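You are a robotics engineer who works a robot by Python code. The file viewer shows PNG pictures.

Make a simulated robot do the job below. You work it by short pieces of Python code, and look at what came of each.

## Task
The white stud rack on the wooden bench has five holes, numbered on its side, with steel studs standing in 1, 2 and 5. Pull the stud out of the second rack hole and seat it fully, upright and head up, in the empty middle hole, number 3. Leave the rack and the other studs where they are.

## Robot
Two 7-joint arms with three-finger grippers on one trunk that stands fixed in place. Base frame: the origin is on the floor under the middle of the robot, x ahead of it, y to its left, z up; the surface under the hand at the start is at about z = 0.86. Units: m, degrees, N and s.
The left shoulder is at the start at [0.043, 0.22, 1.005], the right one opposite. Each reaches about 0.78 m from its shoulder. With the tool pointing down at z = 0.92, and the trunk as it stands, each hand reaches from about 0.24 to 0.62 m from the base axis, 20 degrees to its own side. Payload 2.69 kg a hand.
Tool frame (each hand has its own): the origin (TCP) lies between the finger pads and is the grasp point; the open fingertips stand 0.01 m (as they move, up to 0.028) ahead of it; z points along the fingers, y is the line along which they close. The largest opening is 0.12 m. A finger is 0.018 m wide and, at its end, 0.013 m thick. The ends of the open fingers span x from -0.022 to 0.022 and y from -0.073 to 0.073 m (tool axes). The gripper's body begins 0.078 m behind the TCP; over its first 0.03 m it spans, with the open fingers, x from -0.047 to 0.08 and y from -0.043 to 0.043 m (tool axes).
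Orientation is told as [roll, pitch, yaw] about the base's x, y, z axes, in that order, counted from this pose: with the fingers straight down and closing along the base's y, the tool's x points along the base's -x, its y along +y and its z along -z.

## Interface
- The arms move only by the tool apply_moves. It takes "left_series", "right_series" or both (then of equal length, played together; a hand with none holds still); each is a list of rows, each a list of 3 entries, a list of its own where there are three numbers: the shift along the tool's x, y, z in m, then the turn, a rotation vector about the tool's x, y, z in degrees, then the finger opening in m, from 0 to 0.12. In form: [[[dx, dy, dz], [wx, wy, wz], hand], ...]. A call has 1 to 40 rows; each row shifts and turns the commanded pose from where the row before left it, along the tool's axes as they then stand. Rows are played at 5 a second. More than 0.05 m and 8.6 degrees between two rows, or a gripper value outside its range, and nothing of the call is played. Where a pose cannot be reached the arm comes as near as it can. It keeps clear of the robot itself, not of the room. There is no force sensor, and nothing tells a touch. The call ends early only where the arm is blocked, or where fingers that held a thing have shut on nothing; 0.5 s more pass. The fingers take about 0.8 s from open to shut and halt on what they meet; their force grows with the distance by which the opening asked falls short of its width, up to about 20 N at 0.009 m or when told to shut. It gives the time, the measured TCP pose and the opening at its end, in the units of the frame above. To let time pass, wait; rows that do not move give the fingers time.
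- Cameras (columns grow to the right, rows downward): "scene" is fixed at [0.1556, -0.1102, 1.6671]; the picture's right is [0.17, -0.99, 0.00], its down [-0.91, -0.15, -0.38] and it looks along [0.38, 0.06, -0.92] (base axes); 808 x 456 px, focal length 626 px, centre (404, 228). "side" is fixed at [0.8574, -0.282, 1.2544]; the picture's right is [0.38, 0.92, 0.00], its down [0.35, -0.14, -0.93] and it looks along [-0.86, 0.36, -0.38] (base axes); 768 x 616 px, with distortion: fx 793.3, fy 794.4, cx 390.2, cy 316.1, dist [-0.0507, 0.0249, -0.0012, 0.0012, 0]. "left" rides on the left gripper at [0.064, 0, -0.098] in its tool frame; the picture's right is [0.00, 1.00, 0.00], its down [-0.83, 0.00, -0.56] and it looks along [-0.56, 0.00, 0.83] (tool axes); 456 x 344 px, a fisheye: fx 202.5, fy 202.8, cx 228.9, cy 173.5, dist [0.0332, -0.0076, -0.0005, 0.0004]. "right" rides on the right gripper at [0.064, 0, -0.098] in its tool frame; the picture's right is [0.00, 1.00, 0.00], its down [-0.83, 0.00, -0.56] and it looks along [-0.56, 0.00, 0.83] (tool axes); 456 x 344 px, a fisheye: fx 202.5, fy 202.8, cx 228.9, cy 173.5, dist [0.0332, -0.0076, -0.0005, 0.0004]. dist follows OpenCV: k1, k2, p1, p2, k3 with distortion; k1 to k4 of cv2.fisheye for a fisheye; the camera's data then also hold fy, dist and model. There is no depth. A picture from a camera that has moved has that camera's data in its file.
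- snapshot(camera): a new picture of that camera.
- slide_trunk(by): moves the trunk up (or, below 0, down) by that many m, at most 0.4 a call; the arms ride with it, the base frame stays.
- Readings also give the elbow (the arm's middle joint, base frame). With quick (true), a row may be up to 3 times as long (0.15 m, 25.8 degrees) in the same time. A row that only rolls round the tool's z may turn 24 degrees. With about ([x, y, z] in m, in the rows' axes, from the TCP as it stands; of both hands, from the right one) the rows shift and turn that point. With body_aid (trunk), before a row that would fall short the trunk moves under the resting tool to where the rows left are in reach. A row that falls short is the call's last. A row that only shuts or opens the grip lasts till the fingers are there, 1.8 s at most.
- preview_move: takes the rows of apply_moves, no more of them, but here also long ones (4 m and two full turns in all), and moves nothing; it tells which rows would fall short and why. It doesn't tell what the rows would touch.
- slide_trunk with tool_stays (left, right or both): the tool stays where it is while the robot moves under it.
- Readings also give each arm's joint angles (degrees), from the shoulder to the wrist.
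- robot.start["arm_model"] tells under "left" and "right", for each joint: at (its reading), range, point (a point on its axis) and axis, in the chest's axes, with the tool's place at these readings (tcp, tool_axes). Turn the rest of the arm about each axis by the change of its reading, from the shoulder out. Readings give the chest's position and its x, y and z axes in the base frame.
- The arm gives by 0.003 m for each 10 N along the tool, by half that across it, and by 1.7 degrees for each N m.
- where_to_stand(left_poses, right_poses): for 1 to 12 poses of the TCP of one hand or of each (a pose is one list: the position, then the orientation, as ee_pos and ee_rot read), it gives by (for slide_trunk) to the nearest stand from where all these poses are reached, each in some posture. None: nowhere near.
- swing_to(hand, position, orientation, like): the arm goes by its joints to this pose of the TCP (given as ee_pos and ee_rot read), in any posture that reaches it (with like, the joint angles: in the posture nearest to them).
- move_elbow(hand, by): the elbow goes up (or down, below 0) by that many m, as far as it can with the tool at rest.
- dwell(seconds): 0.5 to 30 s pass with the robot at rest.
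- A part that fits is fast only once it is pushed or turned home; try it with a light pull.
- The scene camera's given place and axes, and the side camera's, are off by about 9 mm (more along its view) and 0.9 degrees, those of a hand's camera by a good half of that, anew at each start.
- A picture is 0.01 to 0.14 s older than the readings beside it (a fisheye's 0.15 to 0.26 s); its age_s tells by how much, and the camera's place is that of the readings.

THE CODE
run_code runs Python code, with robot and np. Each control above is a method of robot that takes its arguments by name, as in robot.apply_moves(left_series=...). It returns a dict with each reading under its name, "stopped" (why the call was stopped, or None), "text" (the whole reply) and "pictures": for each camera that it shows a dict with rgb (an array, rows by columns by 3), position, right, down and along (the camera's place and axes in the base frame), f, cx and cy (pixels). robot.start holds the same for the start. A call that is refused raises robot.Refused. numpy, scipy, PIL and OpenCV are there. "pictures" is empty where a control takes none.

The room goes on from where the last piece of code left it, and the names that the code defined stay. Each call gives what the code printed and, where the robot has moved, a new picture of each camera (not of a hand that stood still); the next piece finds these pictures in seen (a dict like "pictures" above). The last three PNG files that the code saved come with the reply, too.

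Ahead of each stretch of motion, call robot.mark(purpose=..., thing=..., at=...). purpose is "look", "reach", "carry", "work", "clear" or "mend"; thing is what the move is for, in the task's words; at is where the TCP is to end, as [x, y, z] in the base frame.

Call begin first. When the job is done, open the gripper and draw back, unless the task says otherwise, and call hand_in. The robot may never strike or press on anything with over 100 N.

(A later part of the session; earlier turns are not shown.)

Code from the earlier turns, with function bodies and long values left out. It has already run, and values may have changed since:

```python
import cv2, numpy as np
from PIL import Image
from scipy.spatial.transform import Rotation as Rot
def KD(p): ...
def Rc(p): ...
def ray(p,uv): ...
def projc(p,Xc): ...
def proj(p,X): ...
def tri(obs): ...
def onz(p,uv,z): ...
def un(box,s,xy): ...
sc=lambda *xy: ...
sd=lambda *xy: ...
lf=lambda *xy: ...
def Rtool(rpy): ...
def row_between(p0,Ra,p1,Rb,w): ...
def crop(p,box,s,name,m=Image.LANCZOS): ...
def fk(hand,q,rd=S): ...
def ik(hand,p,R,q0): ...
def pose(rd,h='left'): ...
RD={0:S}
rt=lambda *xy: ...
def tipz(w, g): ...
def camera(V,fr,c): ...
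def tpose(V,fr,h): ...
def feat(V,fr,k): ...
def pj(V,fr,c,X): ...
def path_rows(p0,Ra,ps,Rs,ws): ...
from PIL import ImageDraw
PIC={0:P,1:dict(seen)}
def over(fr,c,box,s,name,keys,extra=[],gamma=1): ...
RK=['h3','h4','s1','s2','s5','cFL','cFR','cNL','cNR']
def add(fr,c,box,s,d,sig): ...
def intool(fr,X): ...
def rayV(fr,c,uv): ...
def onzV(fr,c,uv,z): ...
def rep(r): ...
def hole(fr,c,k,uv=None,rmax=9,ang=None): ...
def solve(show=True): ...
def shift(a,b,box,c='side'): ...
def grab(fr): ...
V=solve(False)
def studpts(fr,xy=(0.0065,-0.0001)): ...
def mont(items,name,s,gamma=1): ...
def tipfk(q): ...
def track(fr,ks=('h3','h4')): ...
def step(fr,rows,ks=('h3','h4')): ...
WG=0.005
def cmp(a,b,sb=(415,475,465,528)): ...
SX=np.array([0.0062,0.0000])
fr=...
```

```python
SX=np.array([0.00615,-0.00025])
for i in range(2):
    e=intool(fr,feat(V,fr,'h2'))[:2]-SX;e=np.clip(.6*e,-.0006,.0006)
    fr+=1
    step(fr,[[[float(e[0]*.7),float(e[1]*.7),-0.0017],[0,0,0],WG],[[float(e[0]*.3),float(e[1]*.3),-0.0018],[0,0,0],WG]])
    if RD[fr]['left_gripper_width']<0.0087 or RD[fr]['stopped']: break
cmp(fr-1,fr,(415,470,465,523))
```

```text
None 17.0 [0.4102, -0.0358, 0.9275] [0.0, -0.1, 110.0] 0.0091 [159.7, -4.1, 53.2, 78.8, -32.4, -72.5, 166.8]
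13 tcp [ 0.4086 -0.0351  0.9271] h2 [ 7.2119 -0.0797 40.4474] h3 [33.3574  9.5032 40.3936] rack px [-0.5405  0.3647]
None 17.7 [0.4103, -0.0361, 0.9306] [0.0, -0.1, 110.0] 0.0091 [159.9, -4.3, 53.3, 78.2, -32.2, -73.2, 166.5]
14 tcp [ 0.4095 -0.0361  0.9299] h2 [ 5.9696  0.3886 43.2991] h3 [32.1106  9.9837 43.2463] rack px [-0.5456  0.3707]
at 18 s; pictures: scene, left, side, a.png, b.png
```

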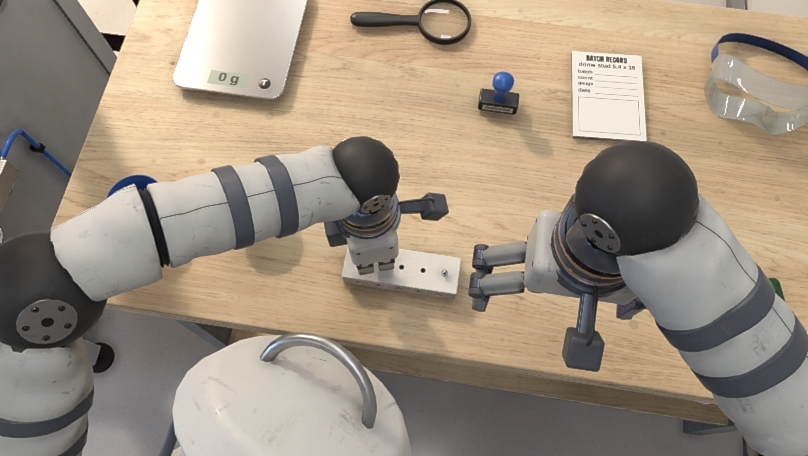

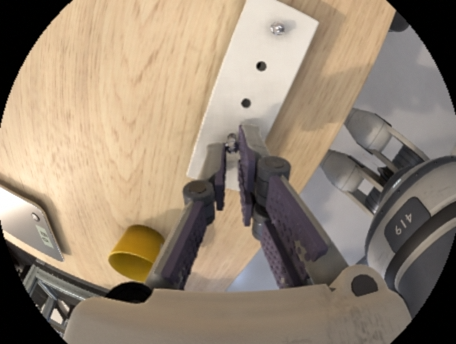

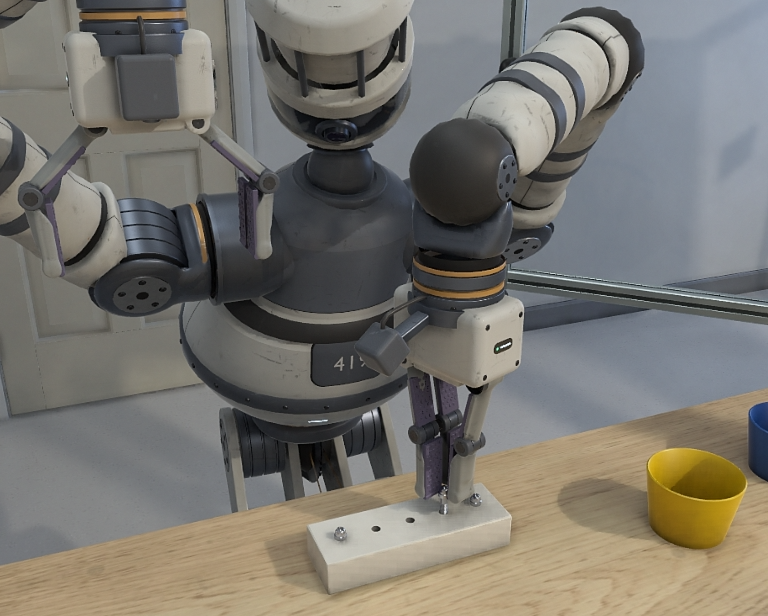

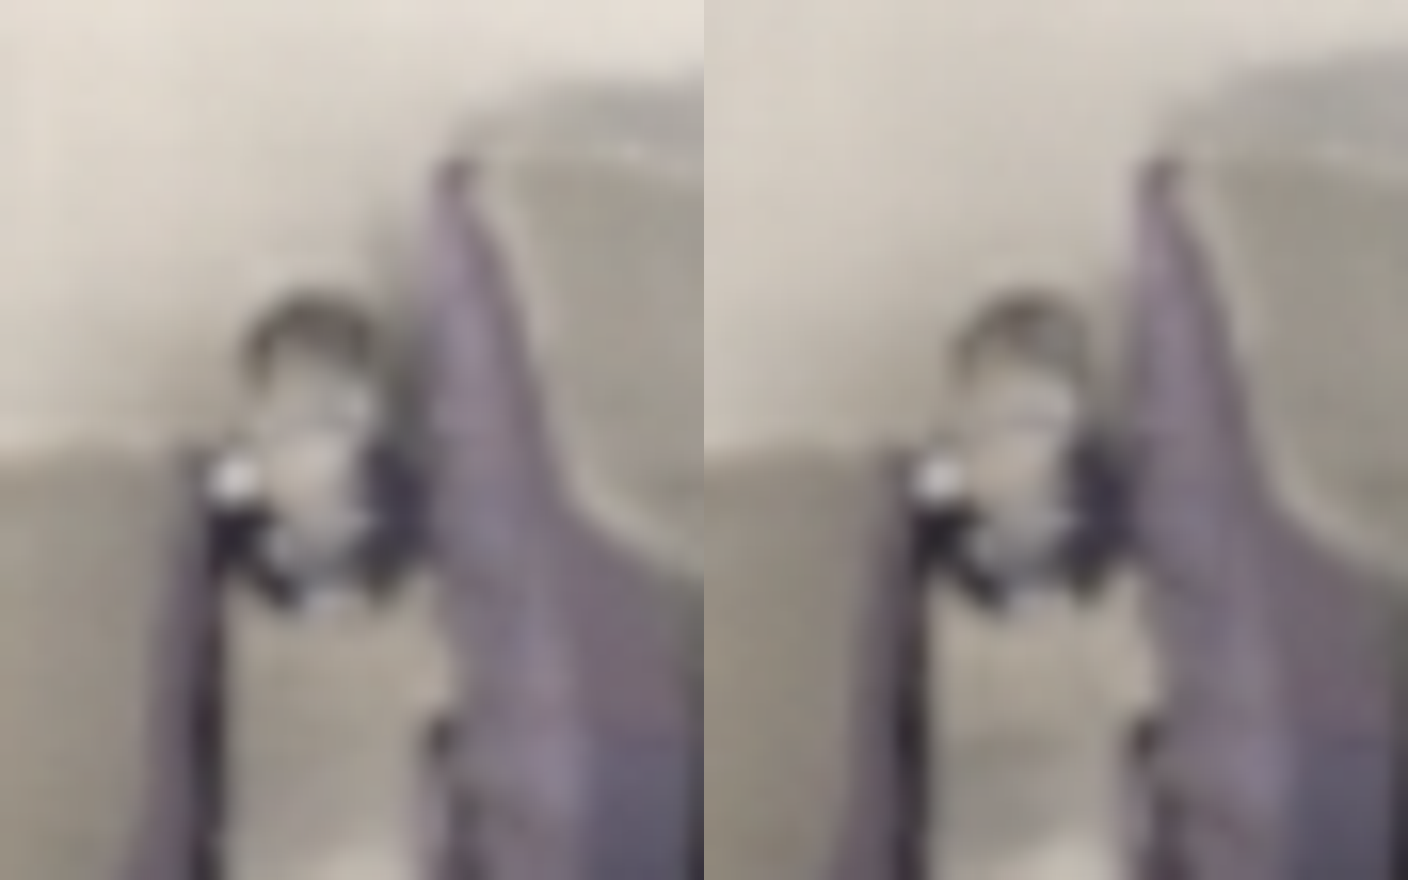

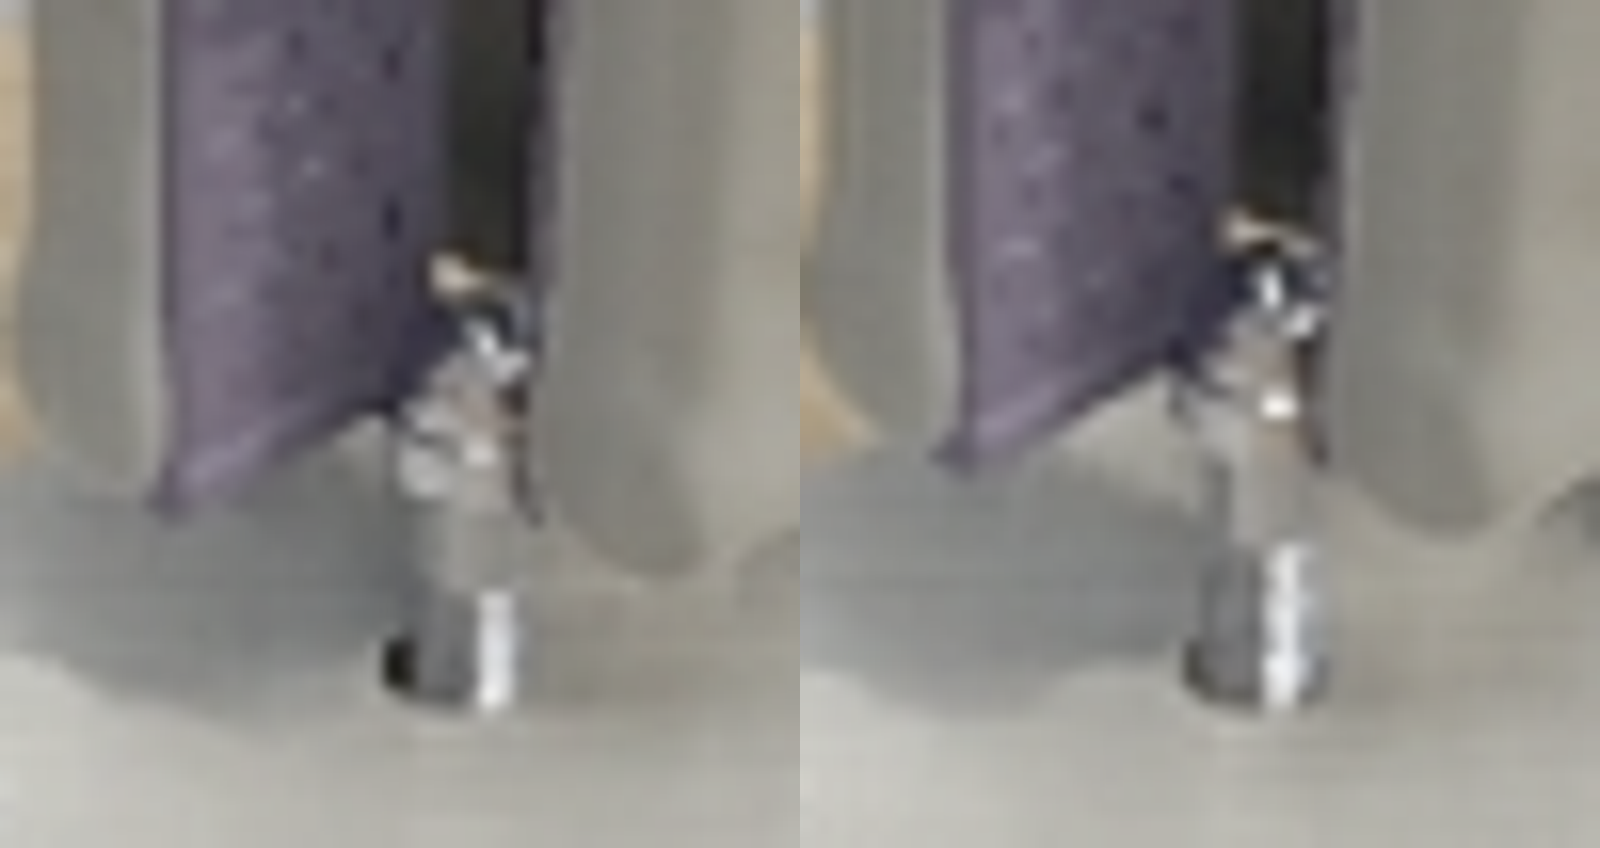

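```python
fr=15
step(fr,[[[0,0.0001,-0.002],[0,0,0],WG],[[0,0,-0.0025],[0,0,0],WG],[[0,0,-0.002],[0,0,0],WG]])
cmp(fr-1,fr,(415,468,465,521))
```

```text
None 18.6 [0.4093, -0.0361, 0.9378] [0.0, -0.1, 110.0] 0.0091 [160.3, -4.2, 53.5, 77.6, -31.8, -74.1, 166.2]
15 tcp [ 0.4094 -0.0357  0.9368] h2 [ 6.3974  0.4673 50.1853] h3 [32.5356 10.0702 50.1279] rack px [-0.5428  0.3655]
at 19 s; pictures: scene, left, side, a.png, b.png
```

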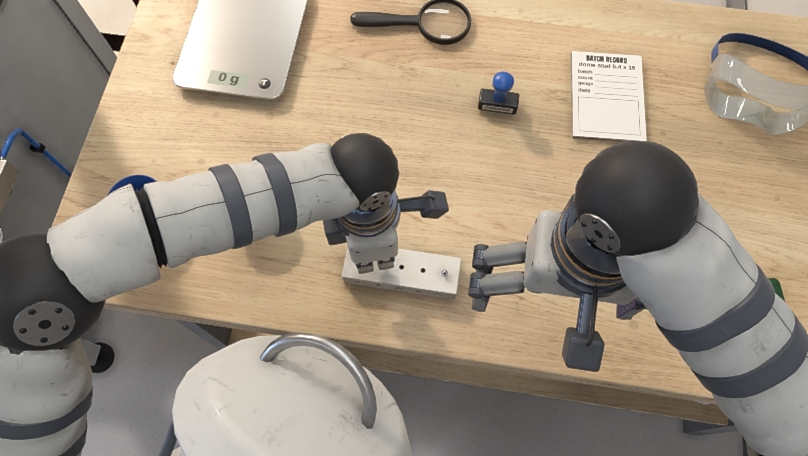

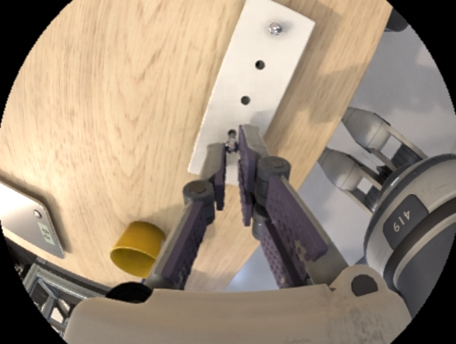

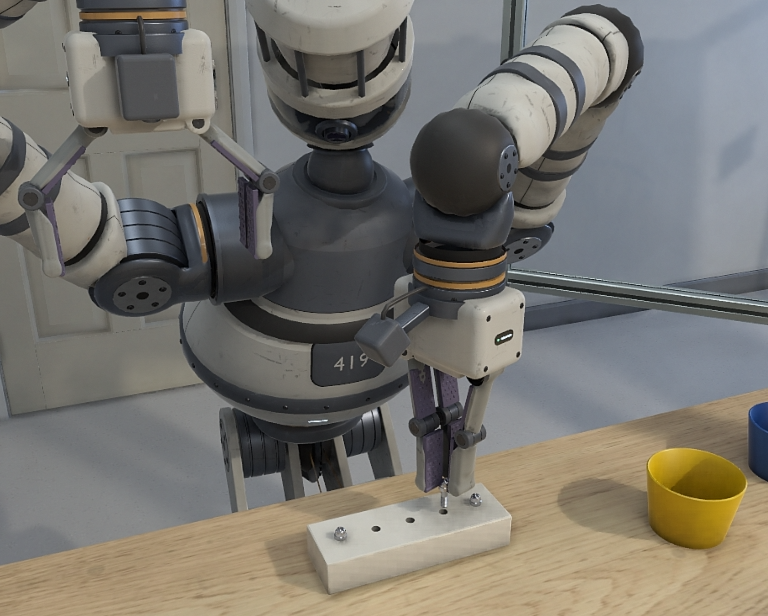

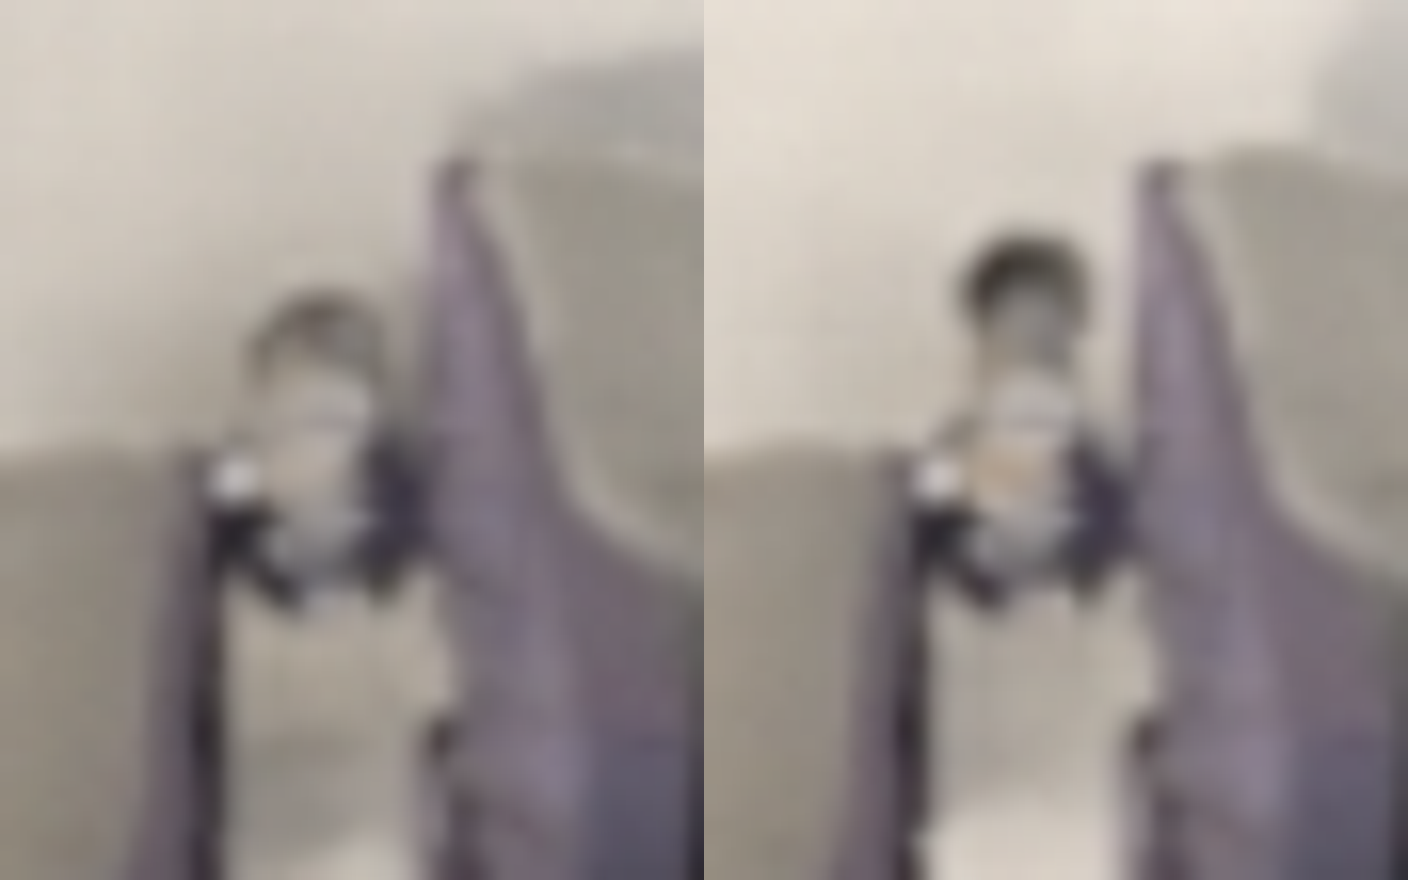

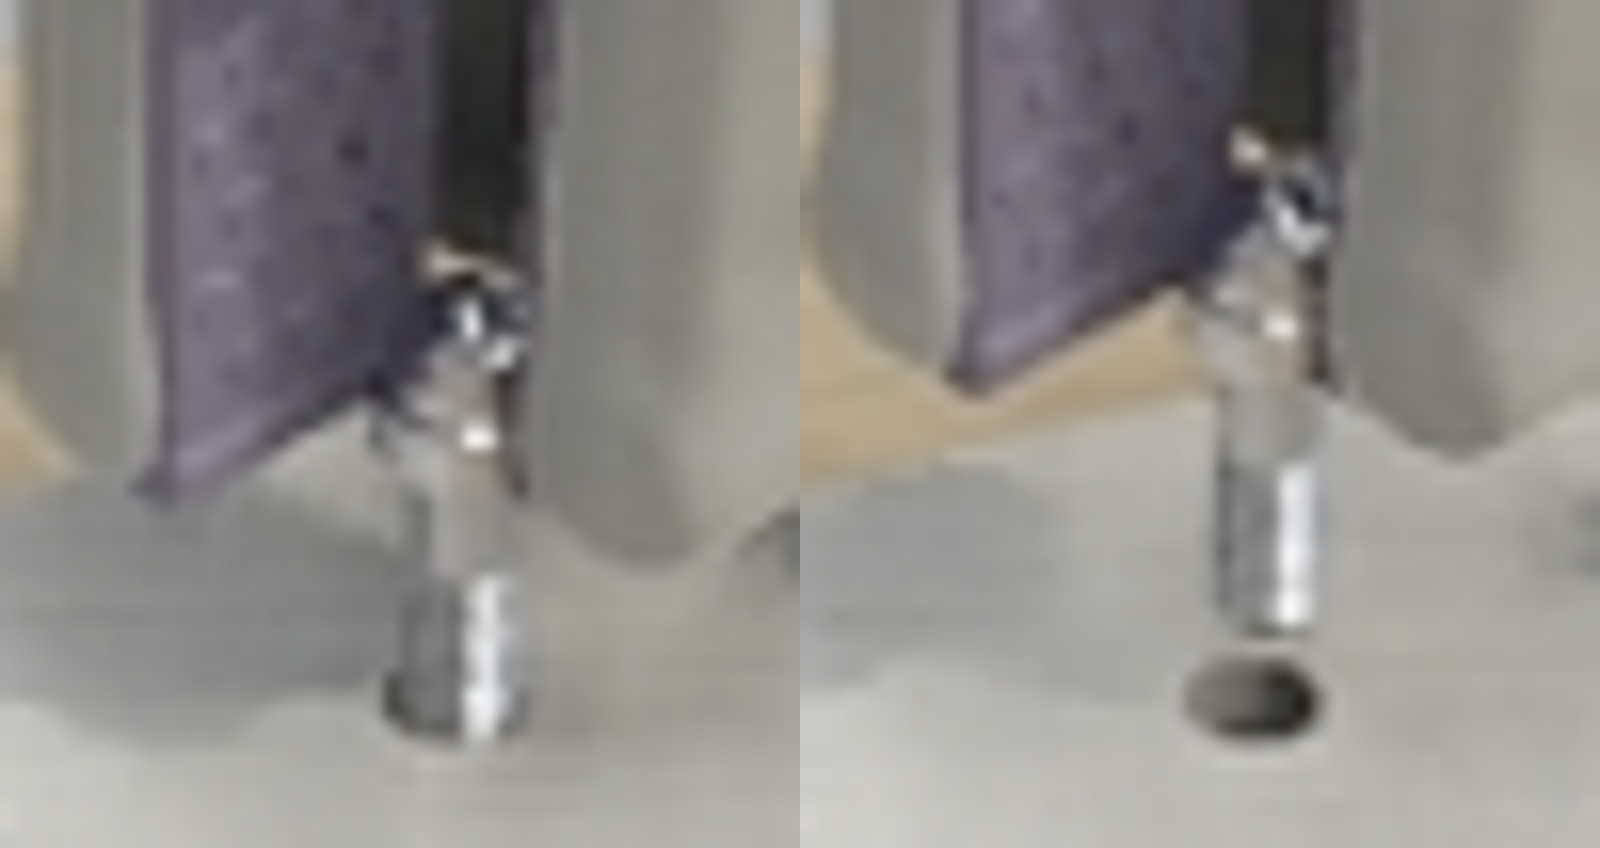

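```python
H2s=hole(15,'side','h2',rmax=5.6)[0]
pts={k:onzV(15,'side',hole(15,'side',k)[0],V['rack'][2]) for k in('h3','h4')};print(pts,H2s,onzV(15,'side',H2s,V['rack'][2]))
print({k:onzV(2,'side',hole(2,'side',k)[0],V['rack'][2]) for k in('h3','h4')})
print('rack ends px',shift(0,15,(300,520,350,598)),shift(0,15,(492,500,520,550)))
print('pred h2 hand',pj(V,15,'left',feat(V,15,'h2')),'side',pj(V,15,'side',feat(V,15,'h2')))
def circ(C,r,R=np.eye(3),n=28): return [C+R@[r*np.cos(a),r*np.sin(a),0] for a in np.linspace(0,2*np.pi,n,endpoint=False)]
def view(fr,c,box,s,sets,gamma=.8):
    a=(255*(PIC[fr][c]['rgb']/255.)**gamma).astype(np.uint8)
    im=Image.fromarray(a).crop(box);im=im.resize((im.width*s,im.height*s),Image.BICUBIC);d=ImageDraw.Draw(im)
    for col,Xs in sets:
        for uv in pj(V,fr,c,Xs):
            x,y=(uv-box[:2]+.5)*s-.5;d.ellipse([x-1.5,y-1.5,x+1.5,y+1.5],fill=col)
    return im
def hcat(ims,name):
    o=Image.new('RGB',(sum(i.width for i in ims),max(i.height for i in ims)));x=0
    for i in ims:o.paste(i,(x,0));x+=i.width
    o.save(name)
TIP=np.array([0.0056,0.0002,0.0444]);HEAD=np.array([0.0063,-0.0002,0.0284])
def sets(fr,k):
    p,R=tpose(V,fr,'left')
    return [((255,0,0),circ(feat(V,fr,k),.0033)),((0,200,0),circ(p+R@TIP,.0027,R)),((0,80,255),circ(p+R@HEAD,.0045,R))]
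hcat([view(f,'left',(219,124,245,158),22,sets(f,'h2')) for f in(13,14,15)],'a.png')
hcat([view(f,'side',(431,478,457,518),22,sets(f,'h2')) for f in(13,14,15)],'b.png')
```

```text
{'h3': array([ 0.4114, -0.0701,  0.8866]), 'h4': array([ 0.4112, -0.098 ,  0.8866])} [443.1017 510.8665] [ 0.4109 -0.0415  0.8866]
{'h3': array([ 0.411 , -0.0695,  0.8866]), 'h4': array([ 0.4109, -0.0975,  0.8866])}
rack ends px [-0.5608  0.3803] [-0.0653  0.8654]
pred h2 hand [[231.9749 132.702 ]] side [[442.9707 511.1074]]
at 19 s; pictures: a.png, b.png
```

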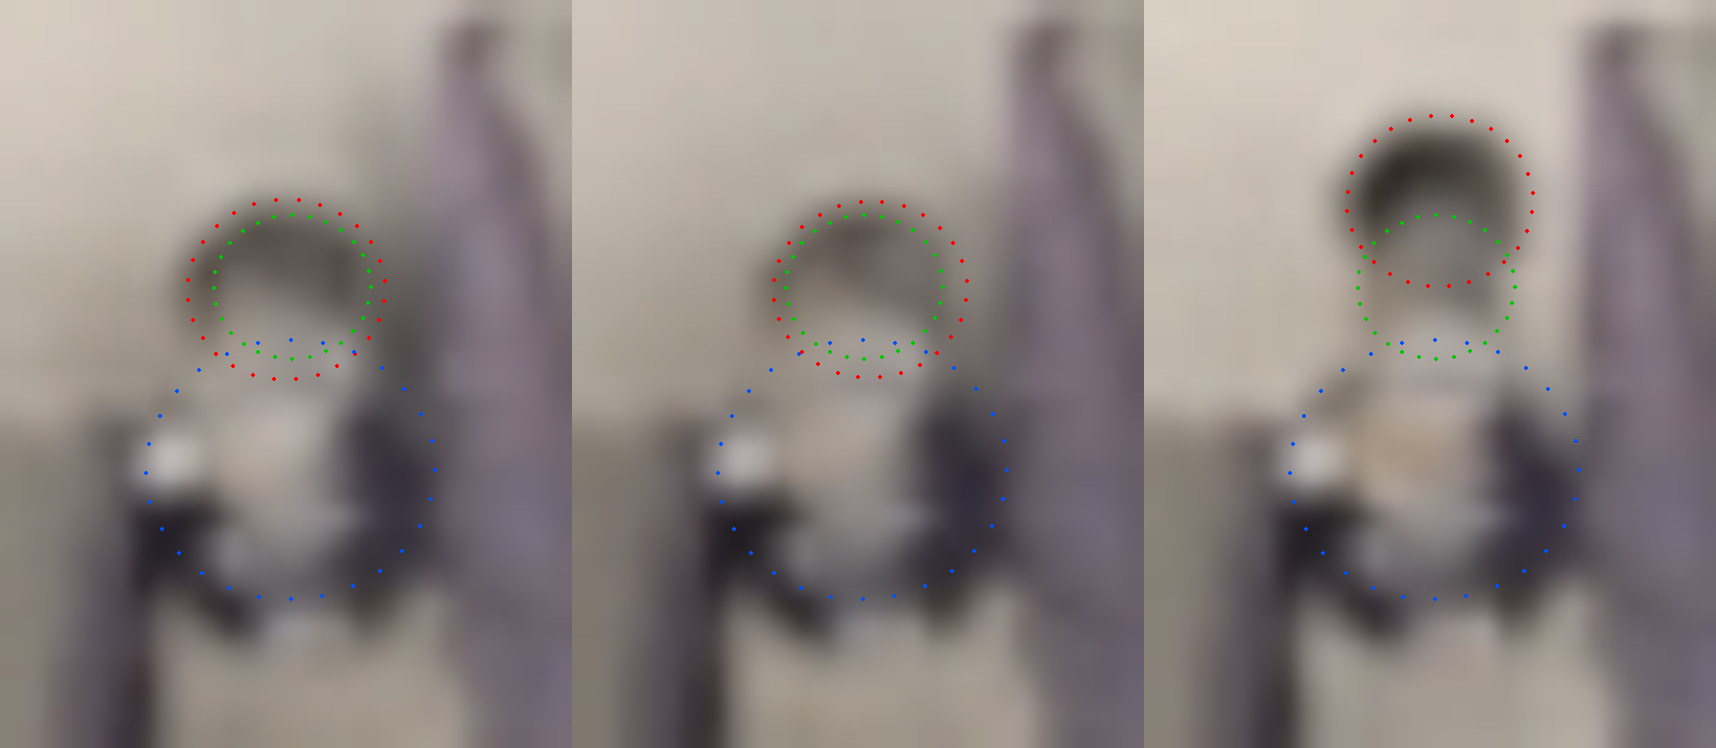

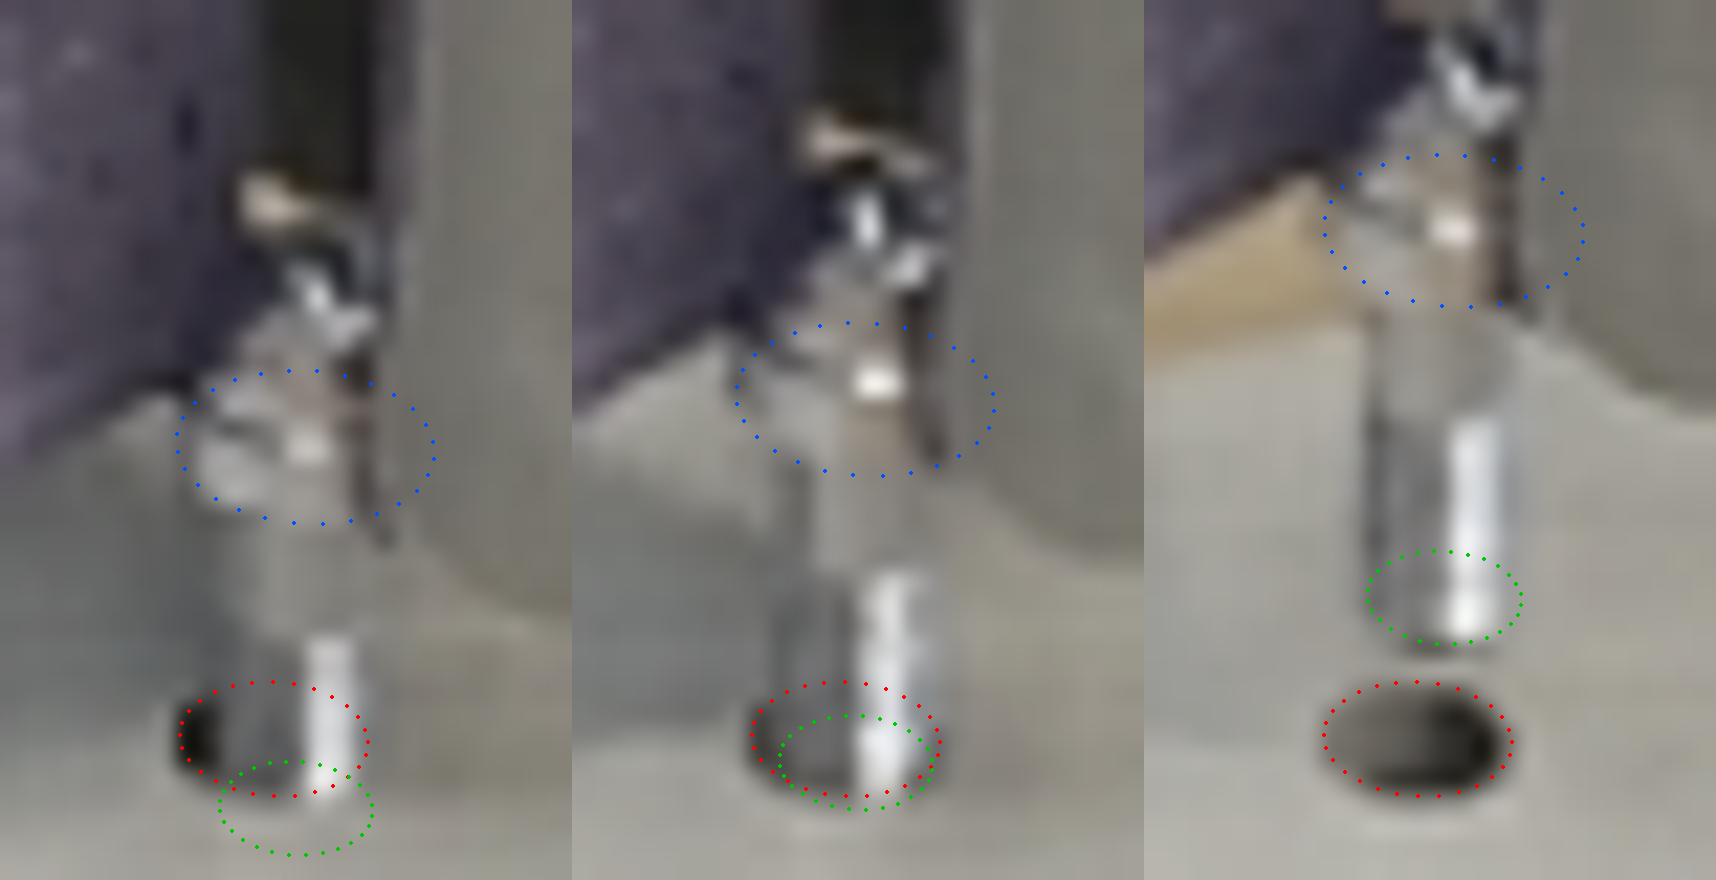

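```python
TIP=np.array([0.0058,0.0002,0.0448])
p0,Ra=tpose(V,15,'left');Rb=Ra@Rot.from_rotvec([0,0,4],degrees=True).as_matrix()
t0=p0+Ra@TIP;t1=feat(V,15,'h3')+[0,0,0.0035]
ss=[.08,.27,.52,.76,.93,1.]
Rs=[Ra@Rot.from_rotvec([0,0,4*a],degrees=True).as_matrix() for a in ss]
ps=[t0+(t1-t0)*[a,a,a**3]+[0,0,0.001*np.sin(np.pi*a)]-R@TIP for a,R in zip(ss,Rs)]
rows=path_rows(p0,Ra,ps,Rs,[WG]*len(ss))
print(robot.preview_move(left_series=rows)['text'])
robot.mark(purpose='carry',thing='stud to the middle hole, number 3',at=[float(ps[-1][0]),float(ps[-1][1]),0.9152])
fr=16
step(fr,rows,ks=('h4',))
def both(fr):
    hcat([view(fr,'left',(217,122,247,158),22,sets(fr,'h3')),view(fr,'side',(397,487,425,527),22,sets(fr,'h3'))],'a.png')
    hcat([view(fr,'left',(217,122,247,158),22,[]),view(fr,'side',(397,487,425,527),22,[])],'b.png')
both(fr)
```

```text
every row is in reach
None 20.1 [0.4094, -0.0649, 0.9366] [0.2, -0.2, 106.4] 0.0091 [157.4, -8.5, 56.0, 71.2, -32.8, -76.9, 164.3]
16 tcp [ 0.4095 -0.0619  0.9372] h2 [-18.6426  -7.3896  50.5944] h3 [ 8.0551  0.5257 50.5119] rack px [-0.5318  0.464 ]
at 20 s; pictures: scene, left, side, a.png, b.png
```

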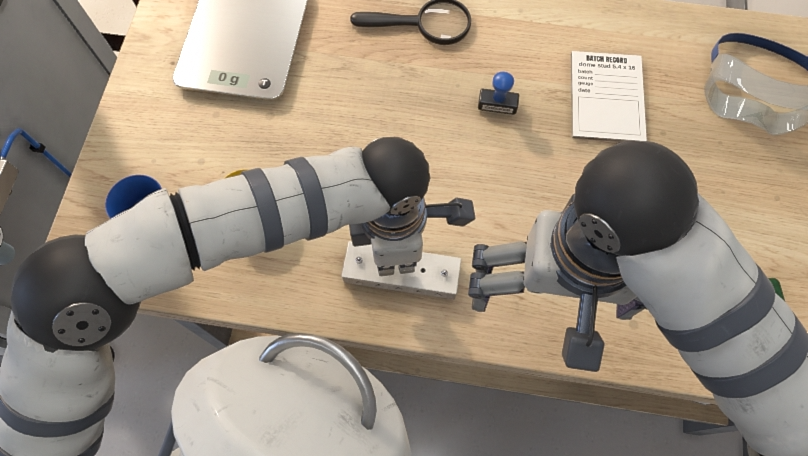

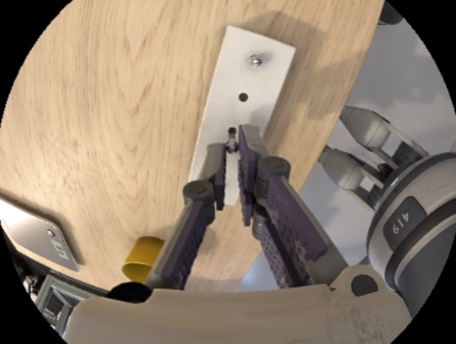

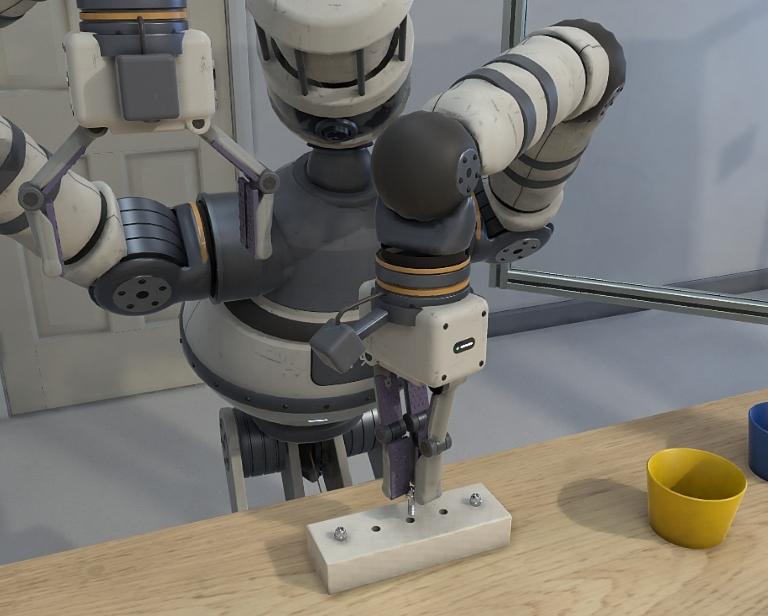

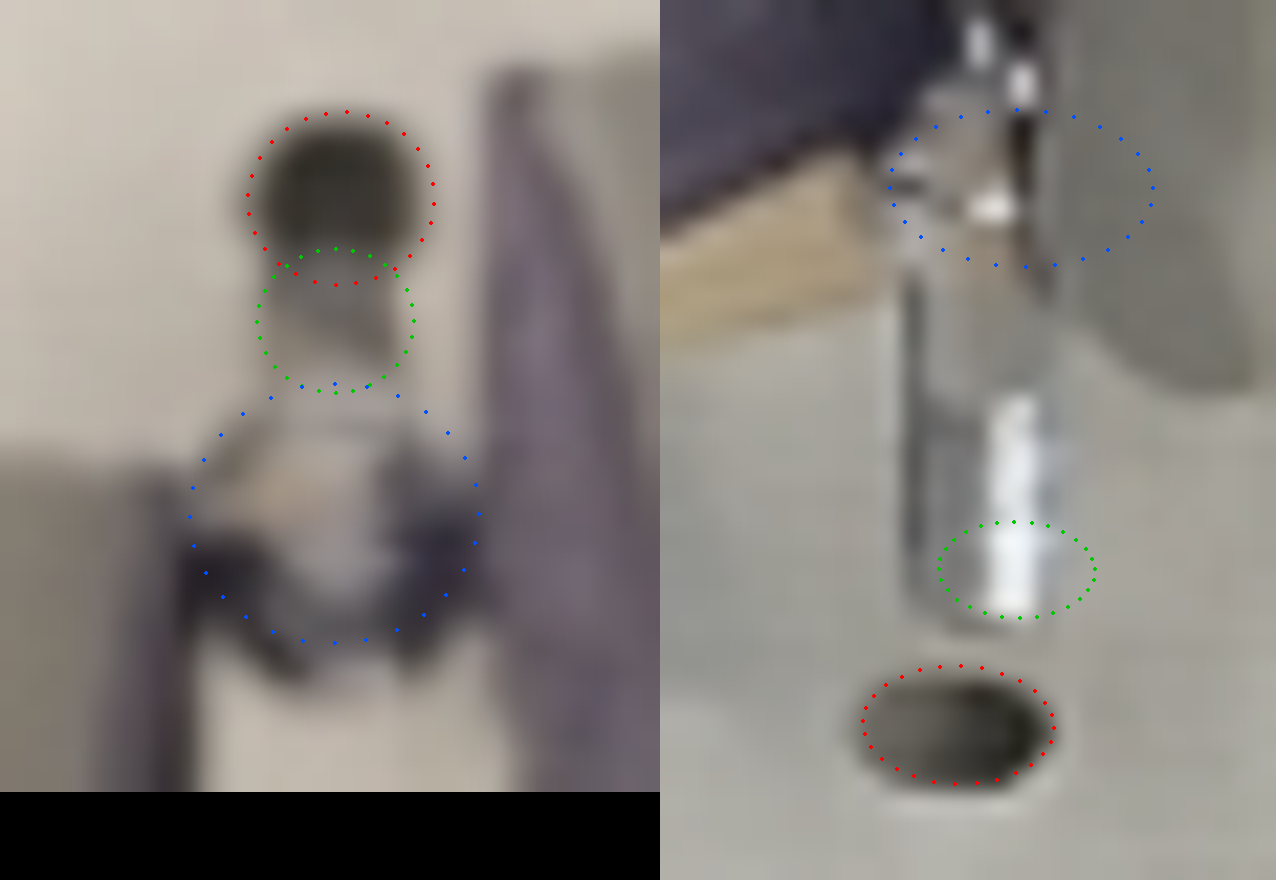

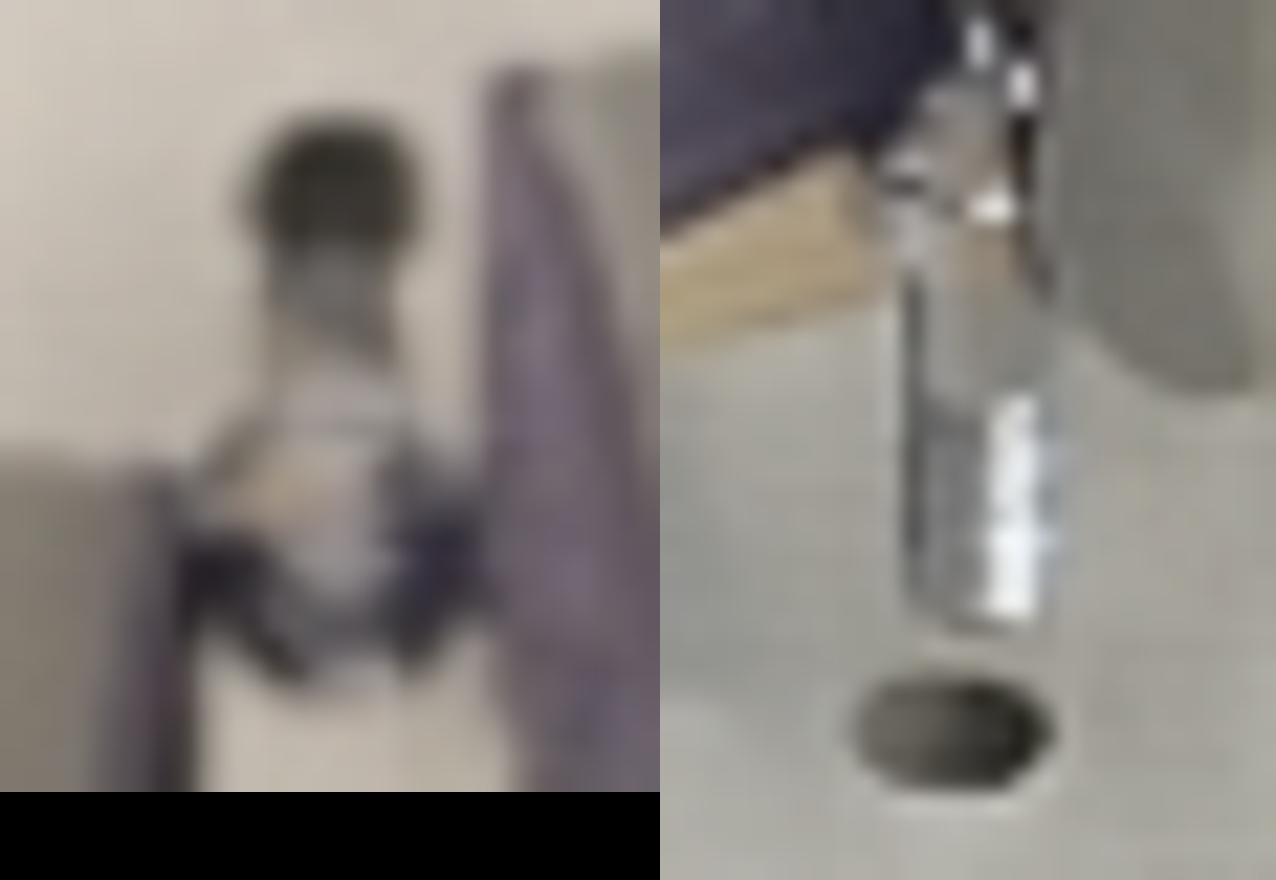

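```python
PIC['16s']=dict(seen);RD['16s']=RD[16]
RD[17]=RD[16];q=grab(17);print(q.keys())
for f in(16,'16s',17):
    print(f,PIC[f]['left']['position'],PIC[f]['left']['along'],PIC[f]['left']['age_s'],hole(f,'left','h4',uv=np.array([243.,97.]))[0],shift(16,f,(440,315,485,380)))
print(PIC[15]['left']['position'],PIC[15]['left']['along'])
track(17,('h4',));both(17)
print(over(17,'left',(180,15,305,215),6,'c.png',RK+['h2']))
```

```text
dict_keys(['stopped', 'text', 'taken', 'pictures'])
16 [ 0.4267 -0.1246  1.0343] [-0.157   0.5375 -0.8286] 0.181 [242.881   96.8523] [ 0. -0.]
16s [ 0.4267 -0.1246  1.0343] [-0.157   0.5375 -0.8286] 0.181 [242.8801  96.8546] [0.0003 0.0006]
17 [ 0.4267 -0.1246  1.0343] [-0.157   0.5375 -0.8286] 0.181 [242.882   96.8474] [0.0017 0.0016]
[ 0.4305 -0.0948  1.034 ] [-0.1884  0.5228 -0.8314]
17 tcp [ 0.4095 -0.0619  0.9372] h2 [-18.641   -7.3871  50.5945] h3 [ 8.0566  0.5282 50.512 ] rack px [-0.5329  0.4662]
{'h3': (315, 696), 'h4': (380, 494), 's1': (210, 1040), 's2': (258, 887), 's5': (455, 277), 'cFL': (38, 1081), 'cFR': (293, 65), 'cNL': (328, 1142), 'cNR': (694, 203), 'h2': (258, 874)}
at 20 s; pictures: a.png, b.png, c.png
```

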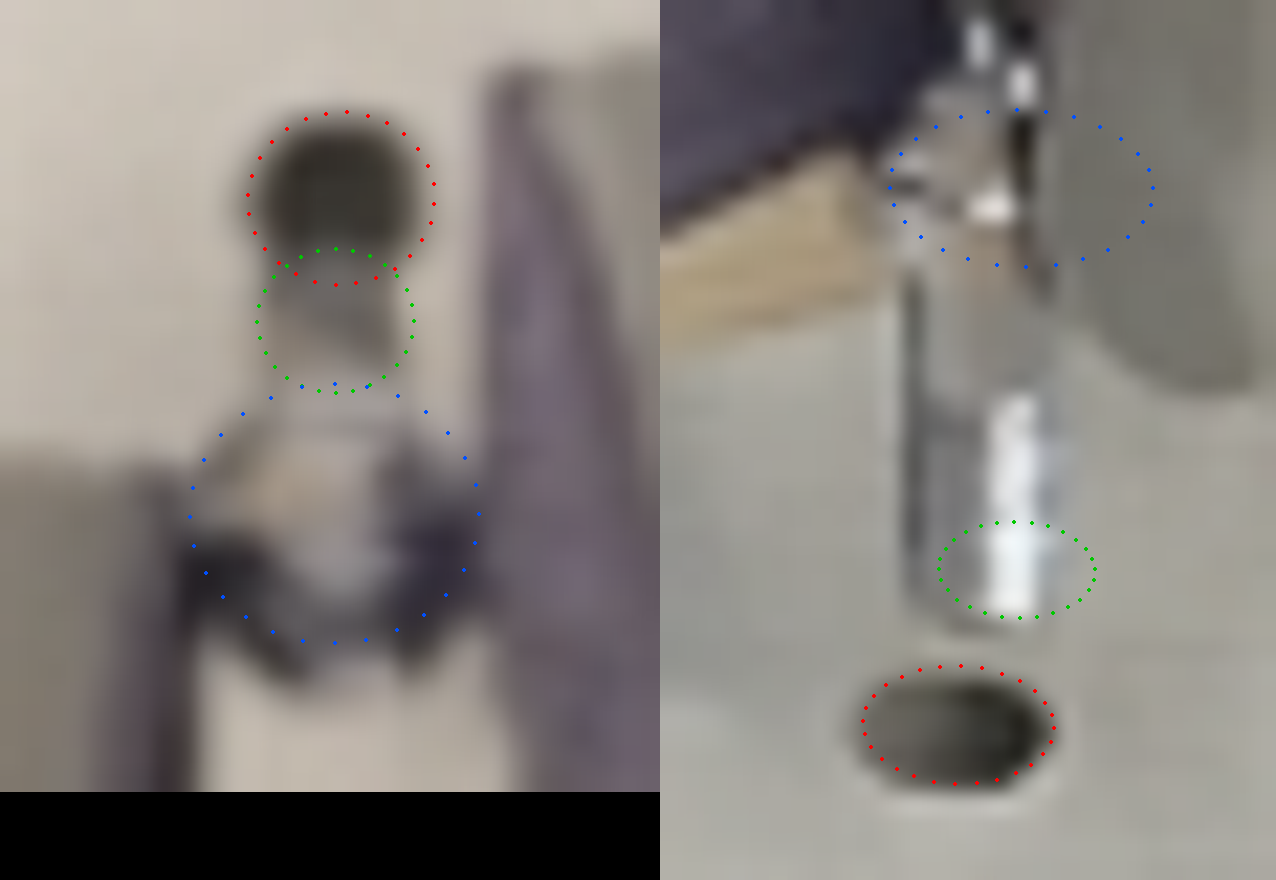

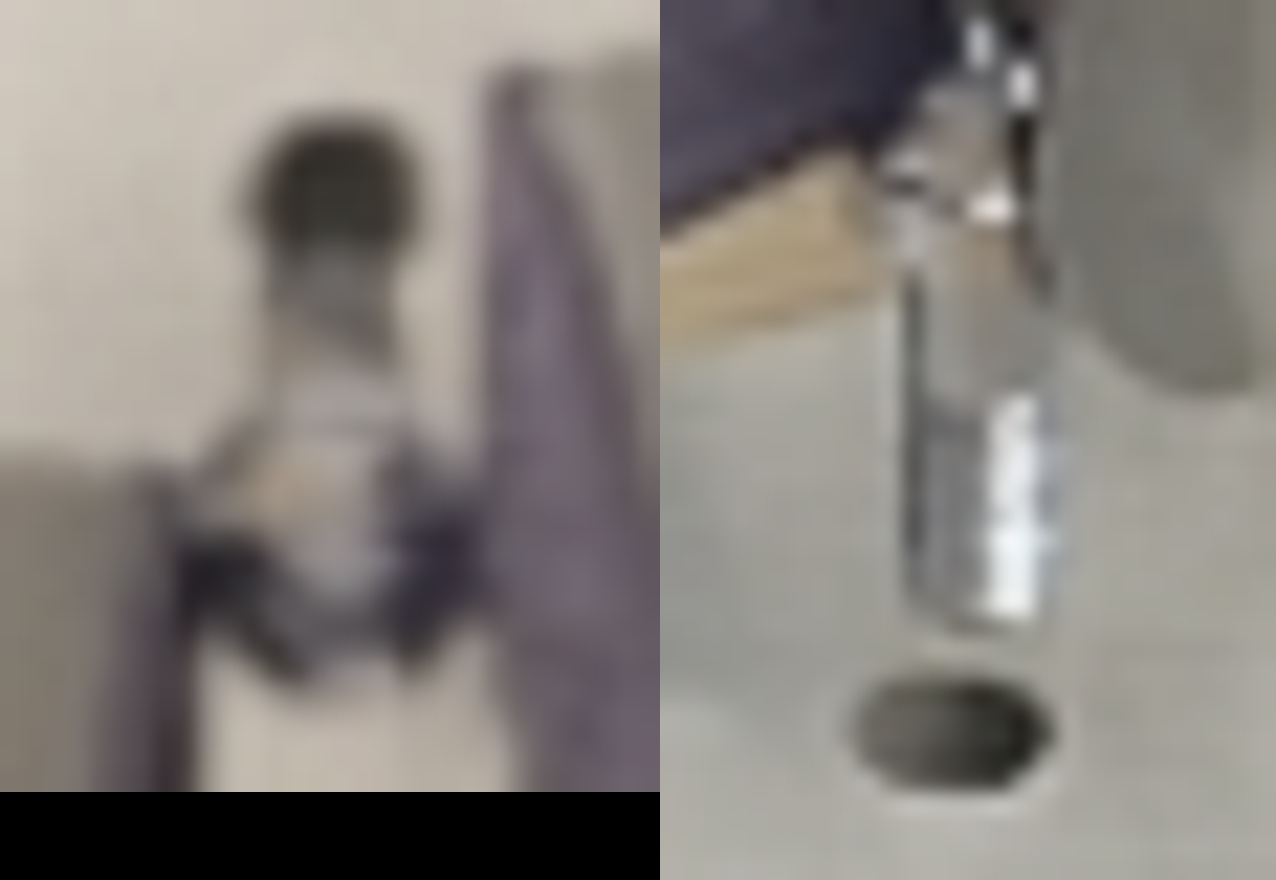

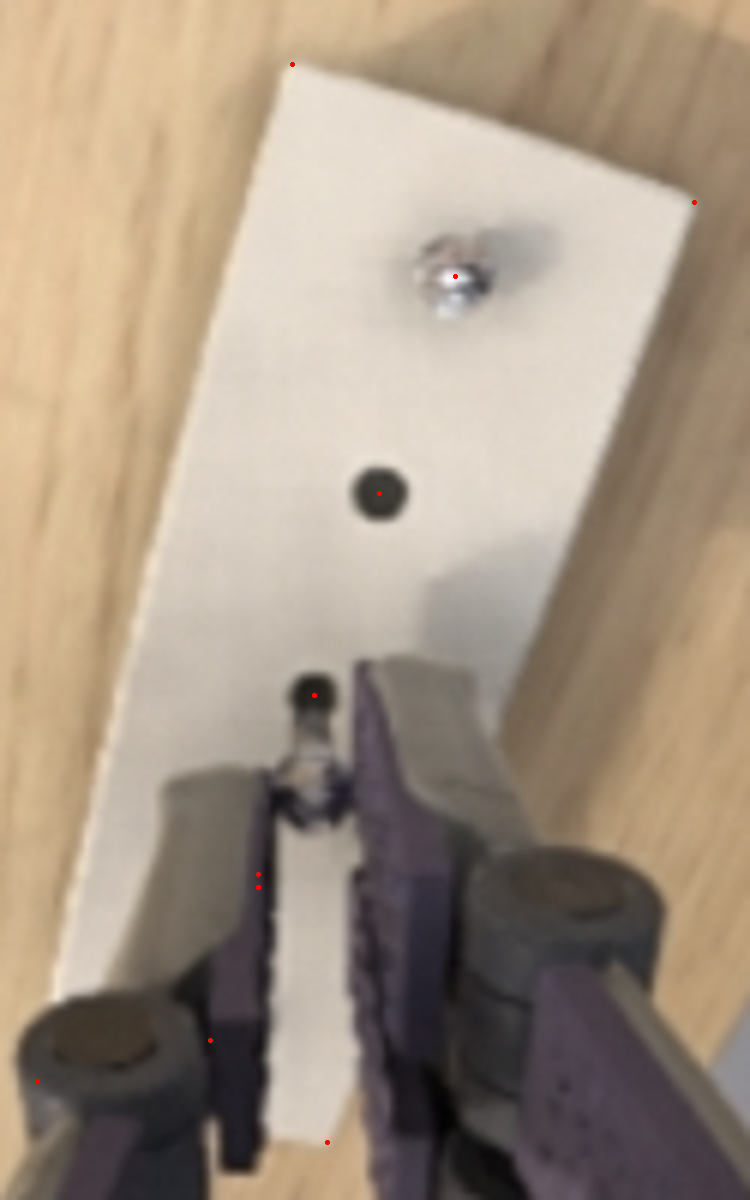

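```python
r=robot.dwell(seconds=0.5);fr=18;RD[fr]=r;rep(r);grab(fr);track(fr,('h4',));both(fr)
print(shift(16,fr,(440,315,485,380)))
```

```text
None 20.6 [0.4093, -0.0649, 0.9366] [0.1, -0.2, 105.8] 0.0091 [157.4, -8.5, 56.1, 71.3, -32.8, -76.8, 163.8]
18 tcp [ 0.4095 -0.0631  0.9369] h2 [-19.8784  -7.4994  50.3888] h3 [ 6.9006  0.1357 50.2985] rack px [-0.5285  0.4697]
[-0.7132 -0.088 ]
at 21 s; pictures: scene, side, a.png, b.png
```

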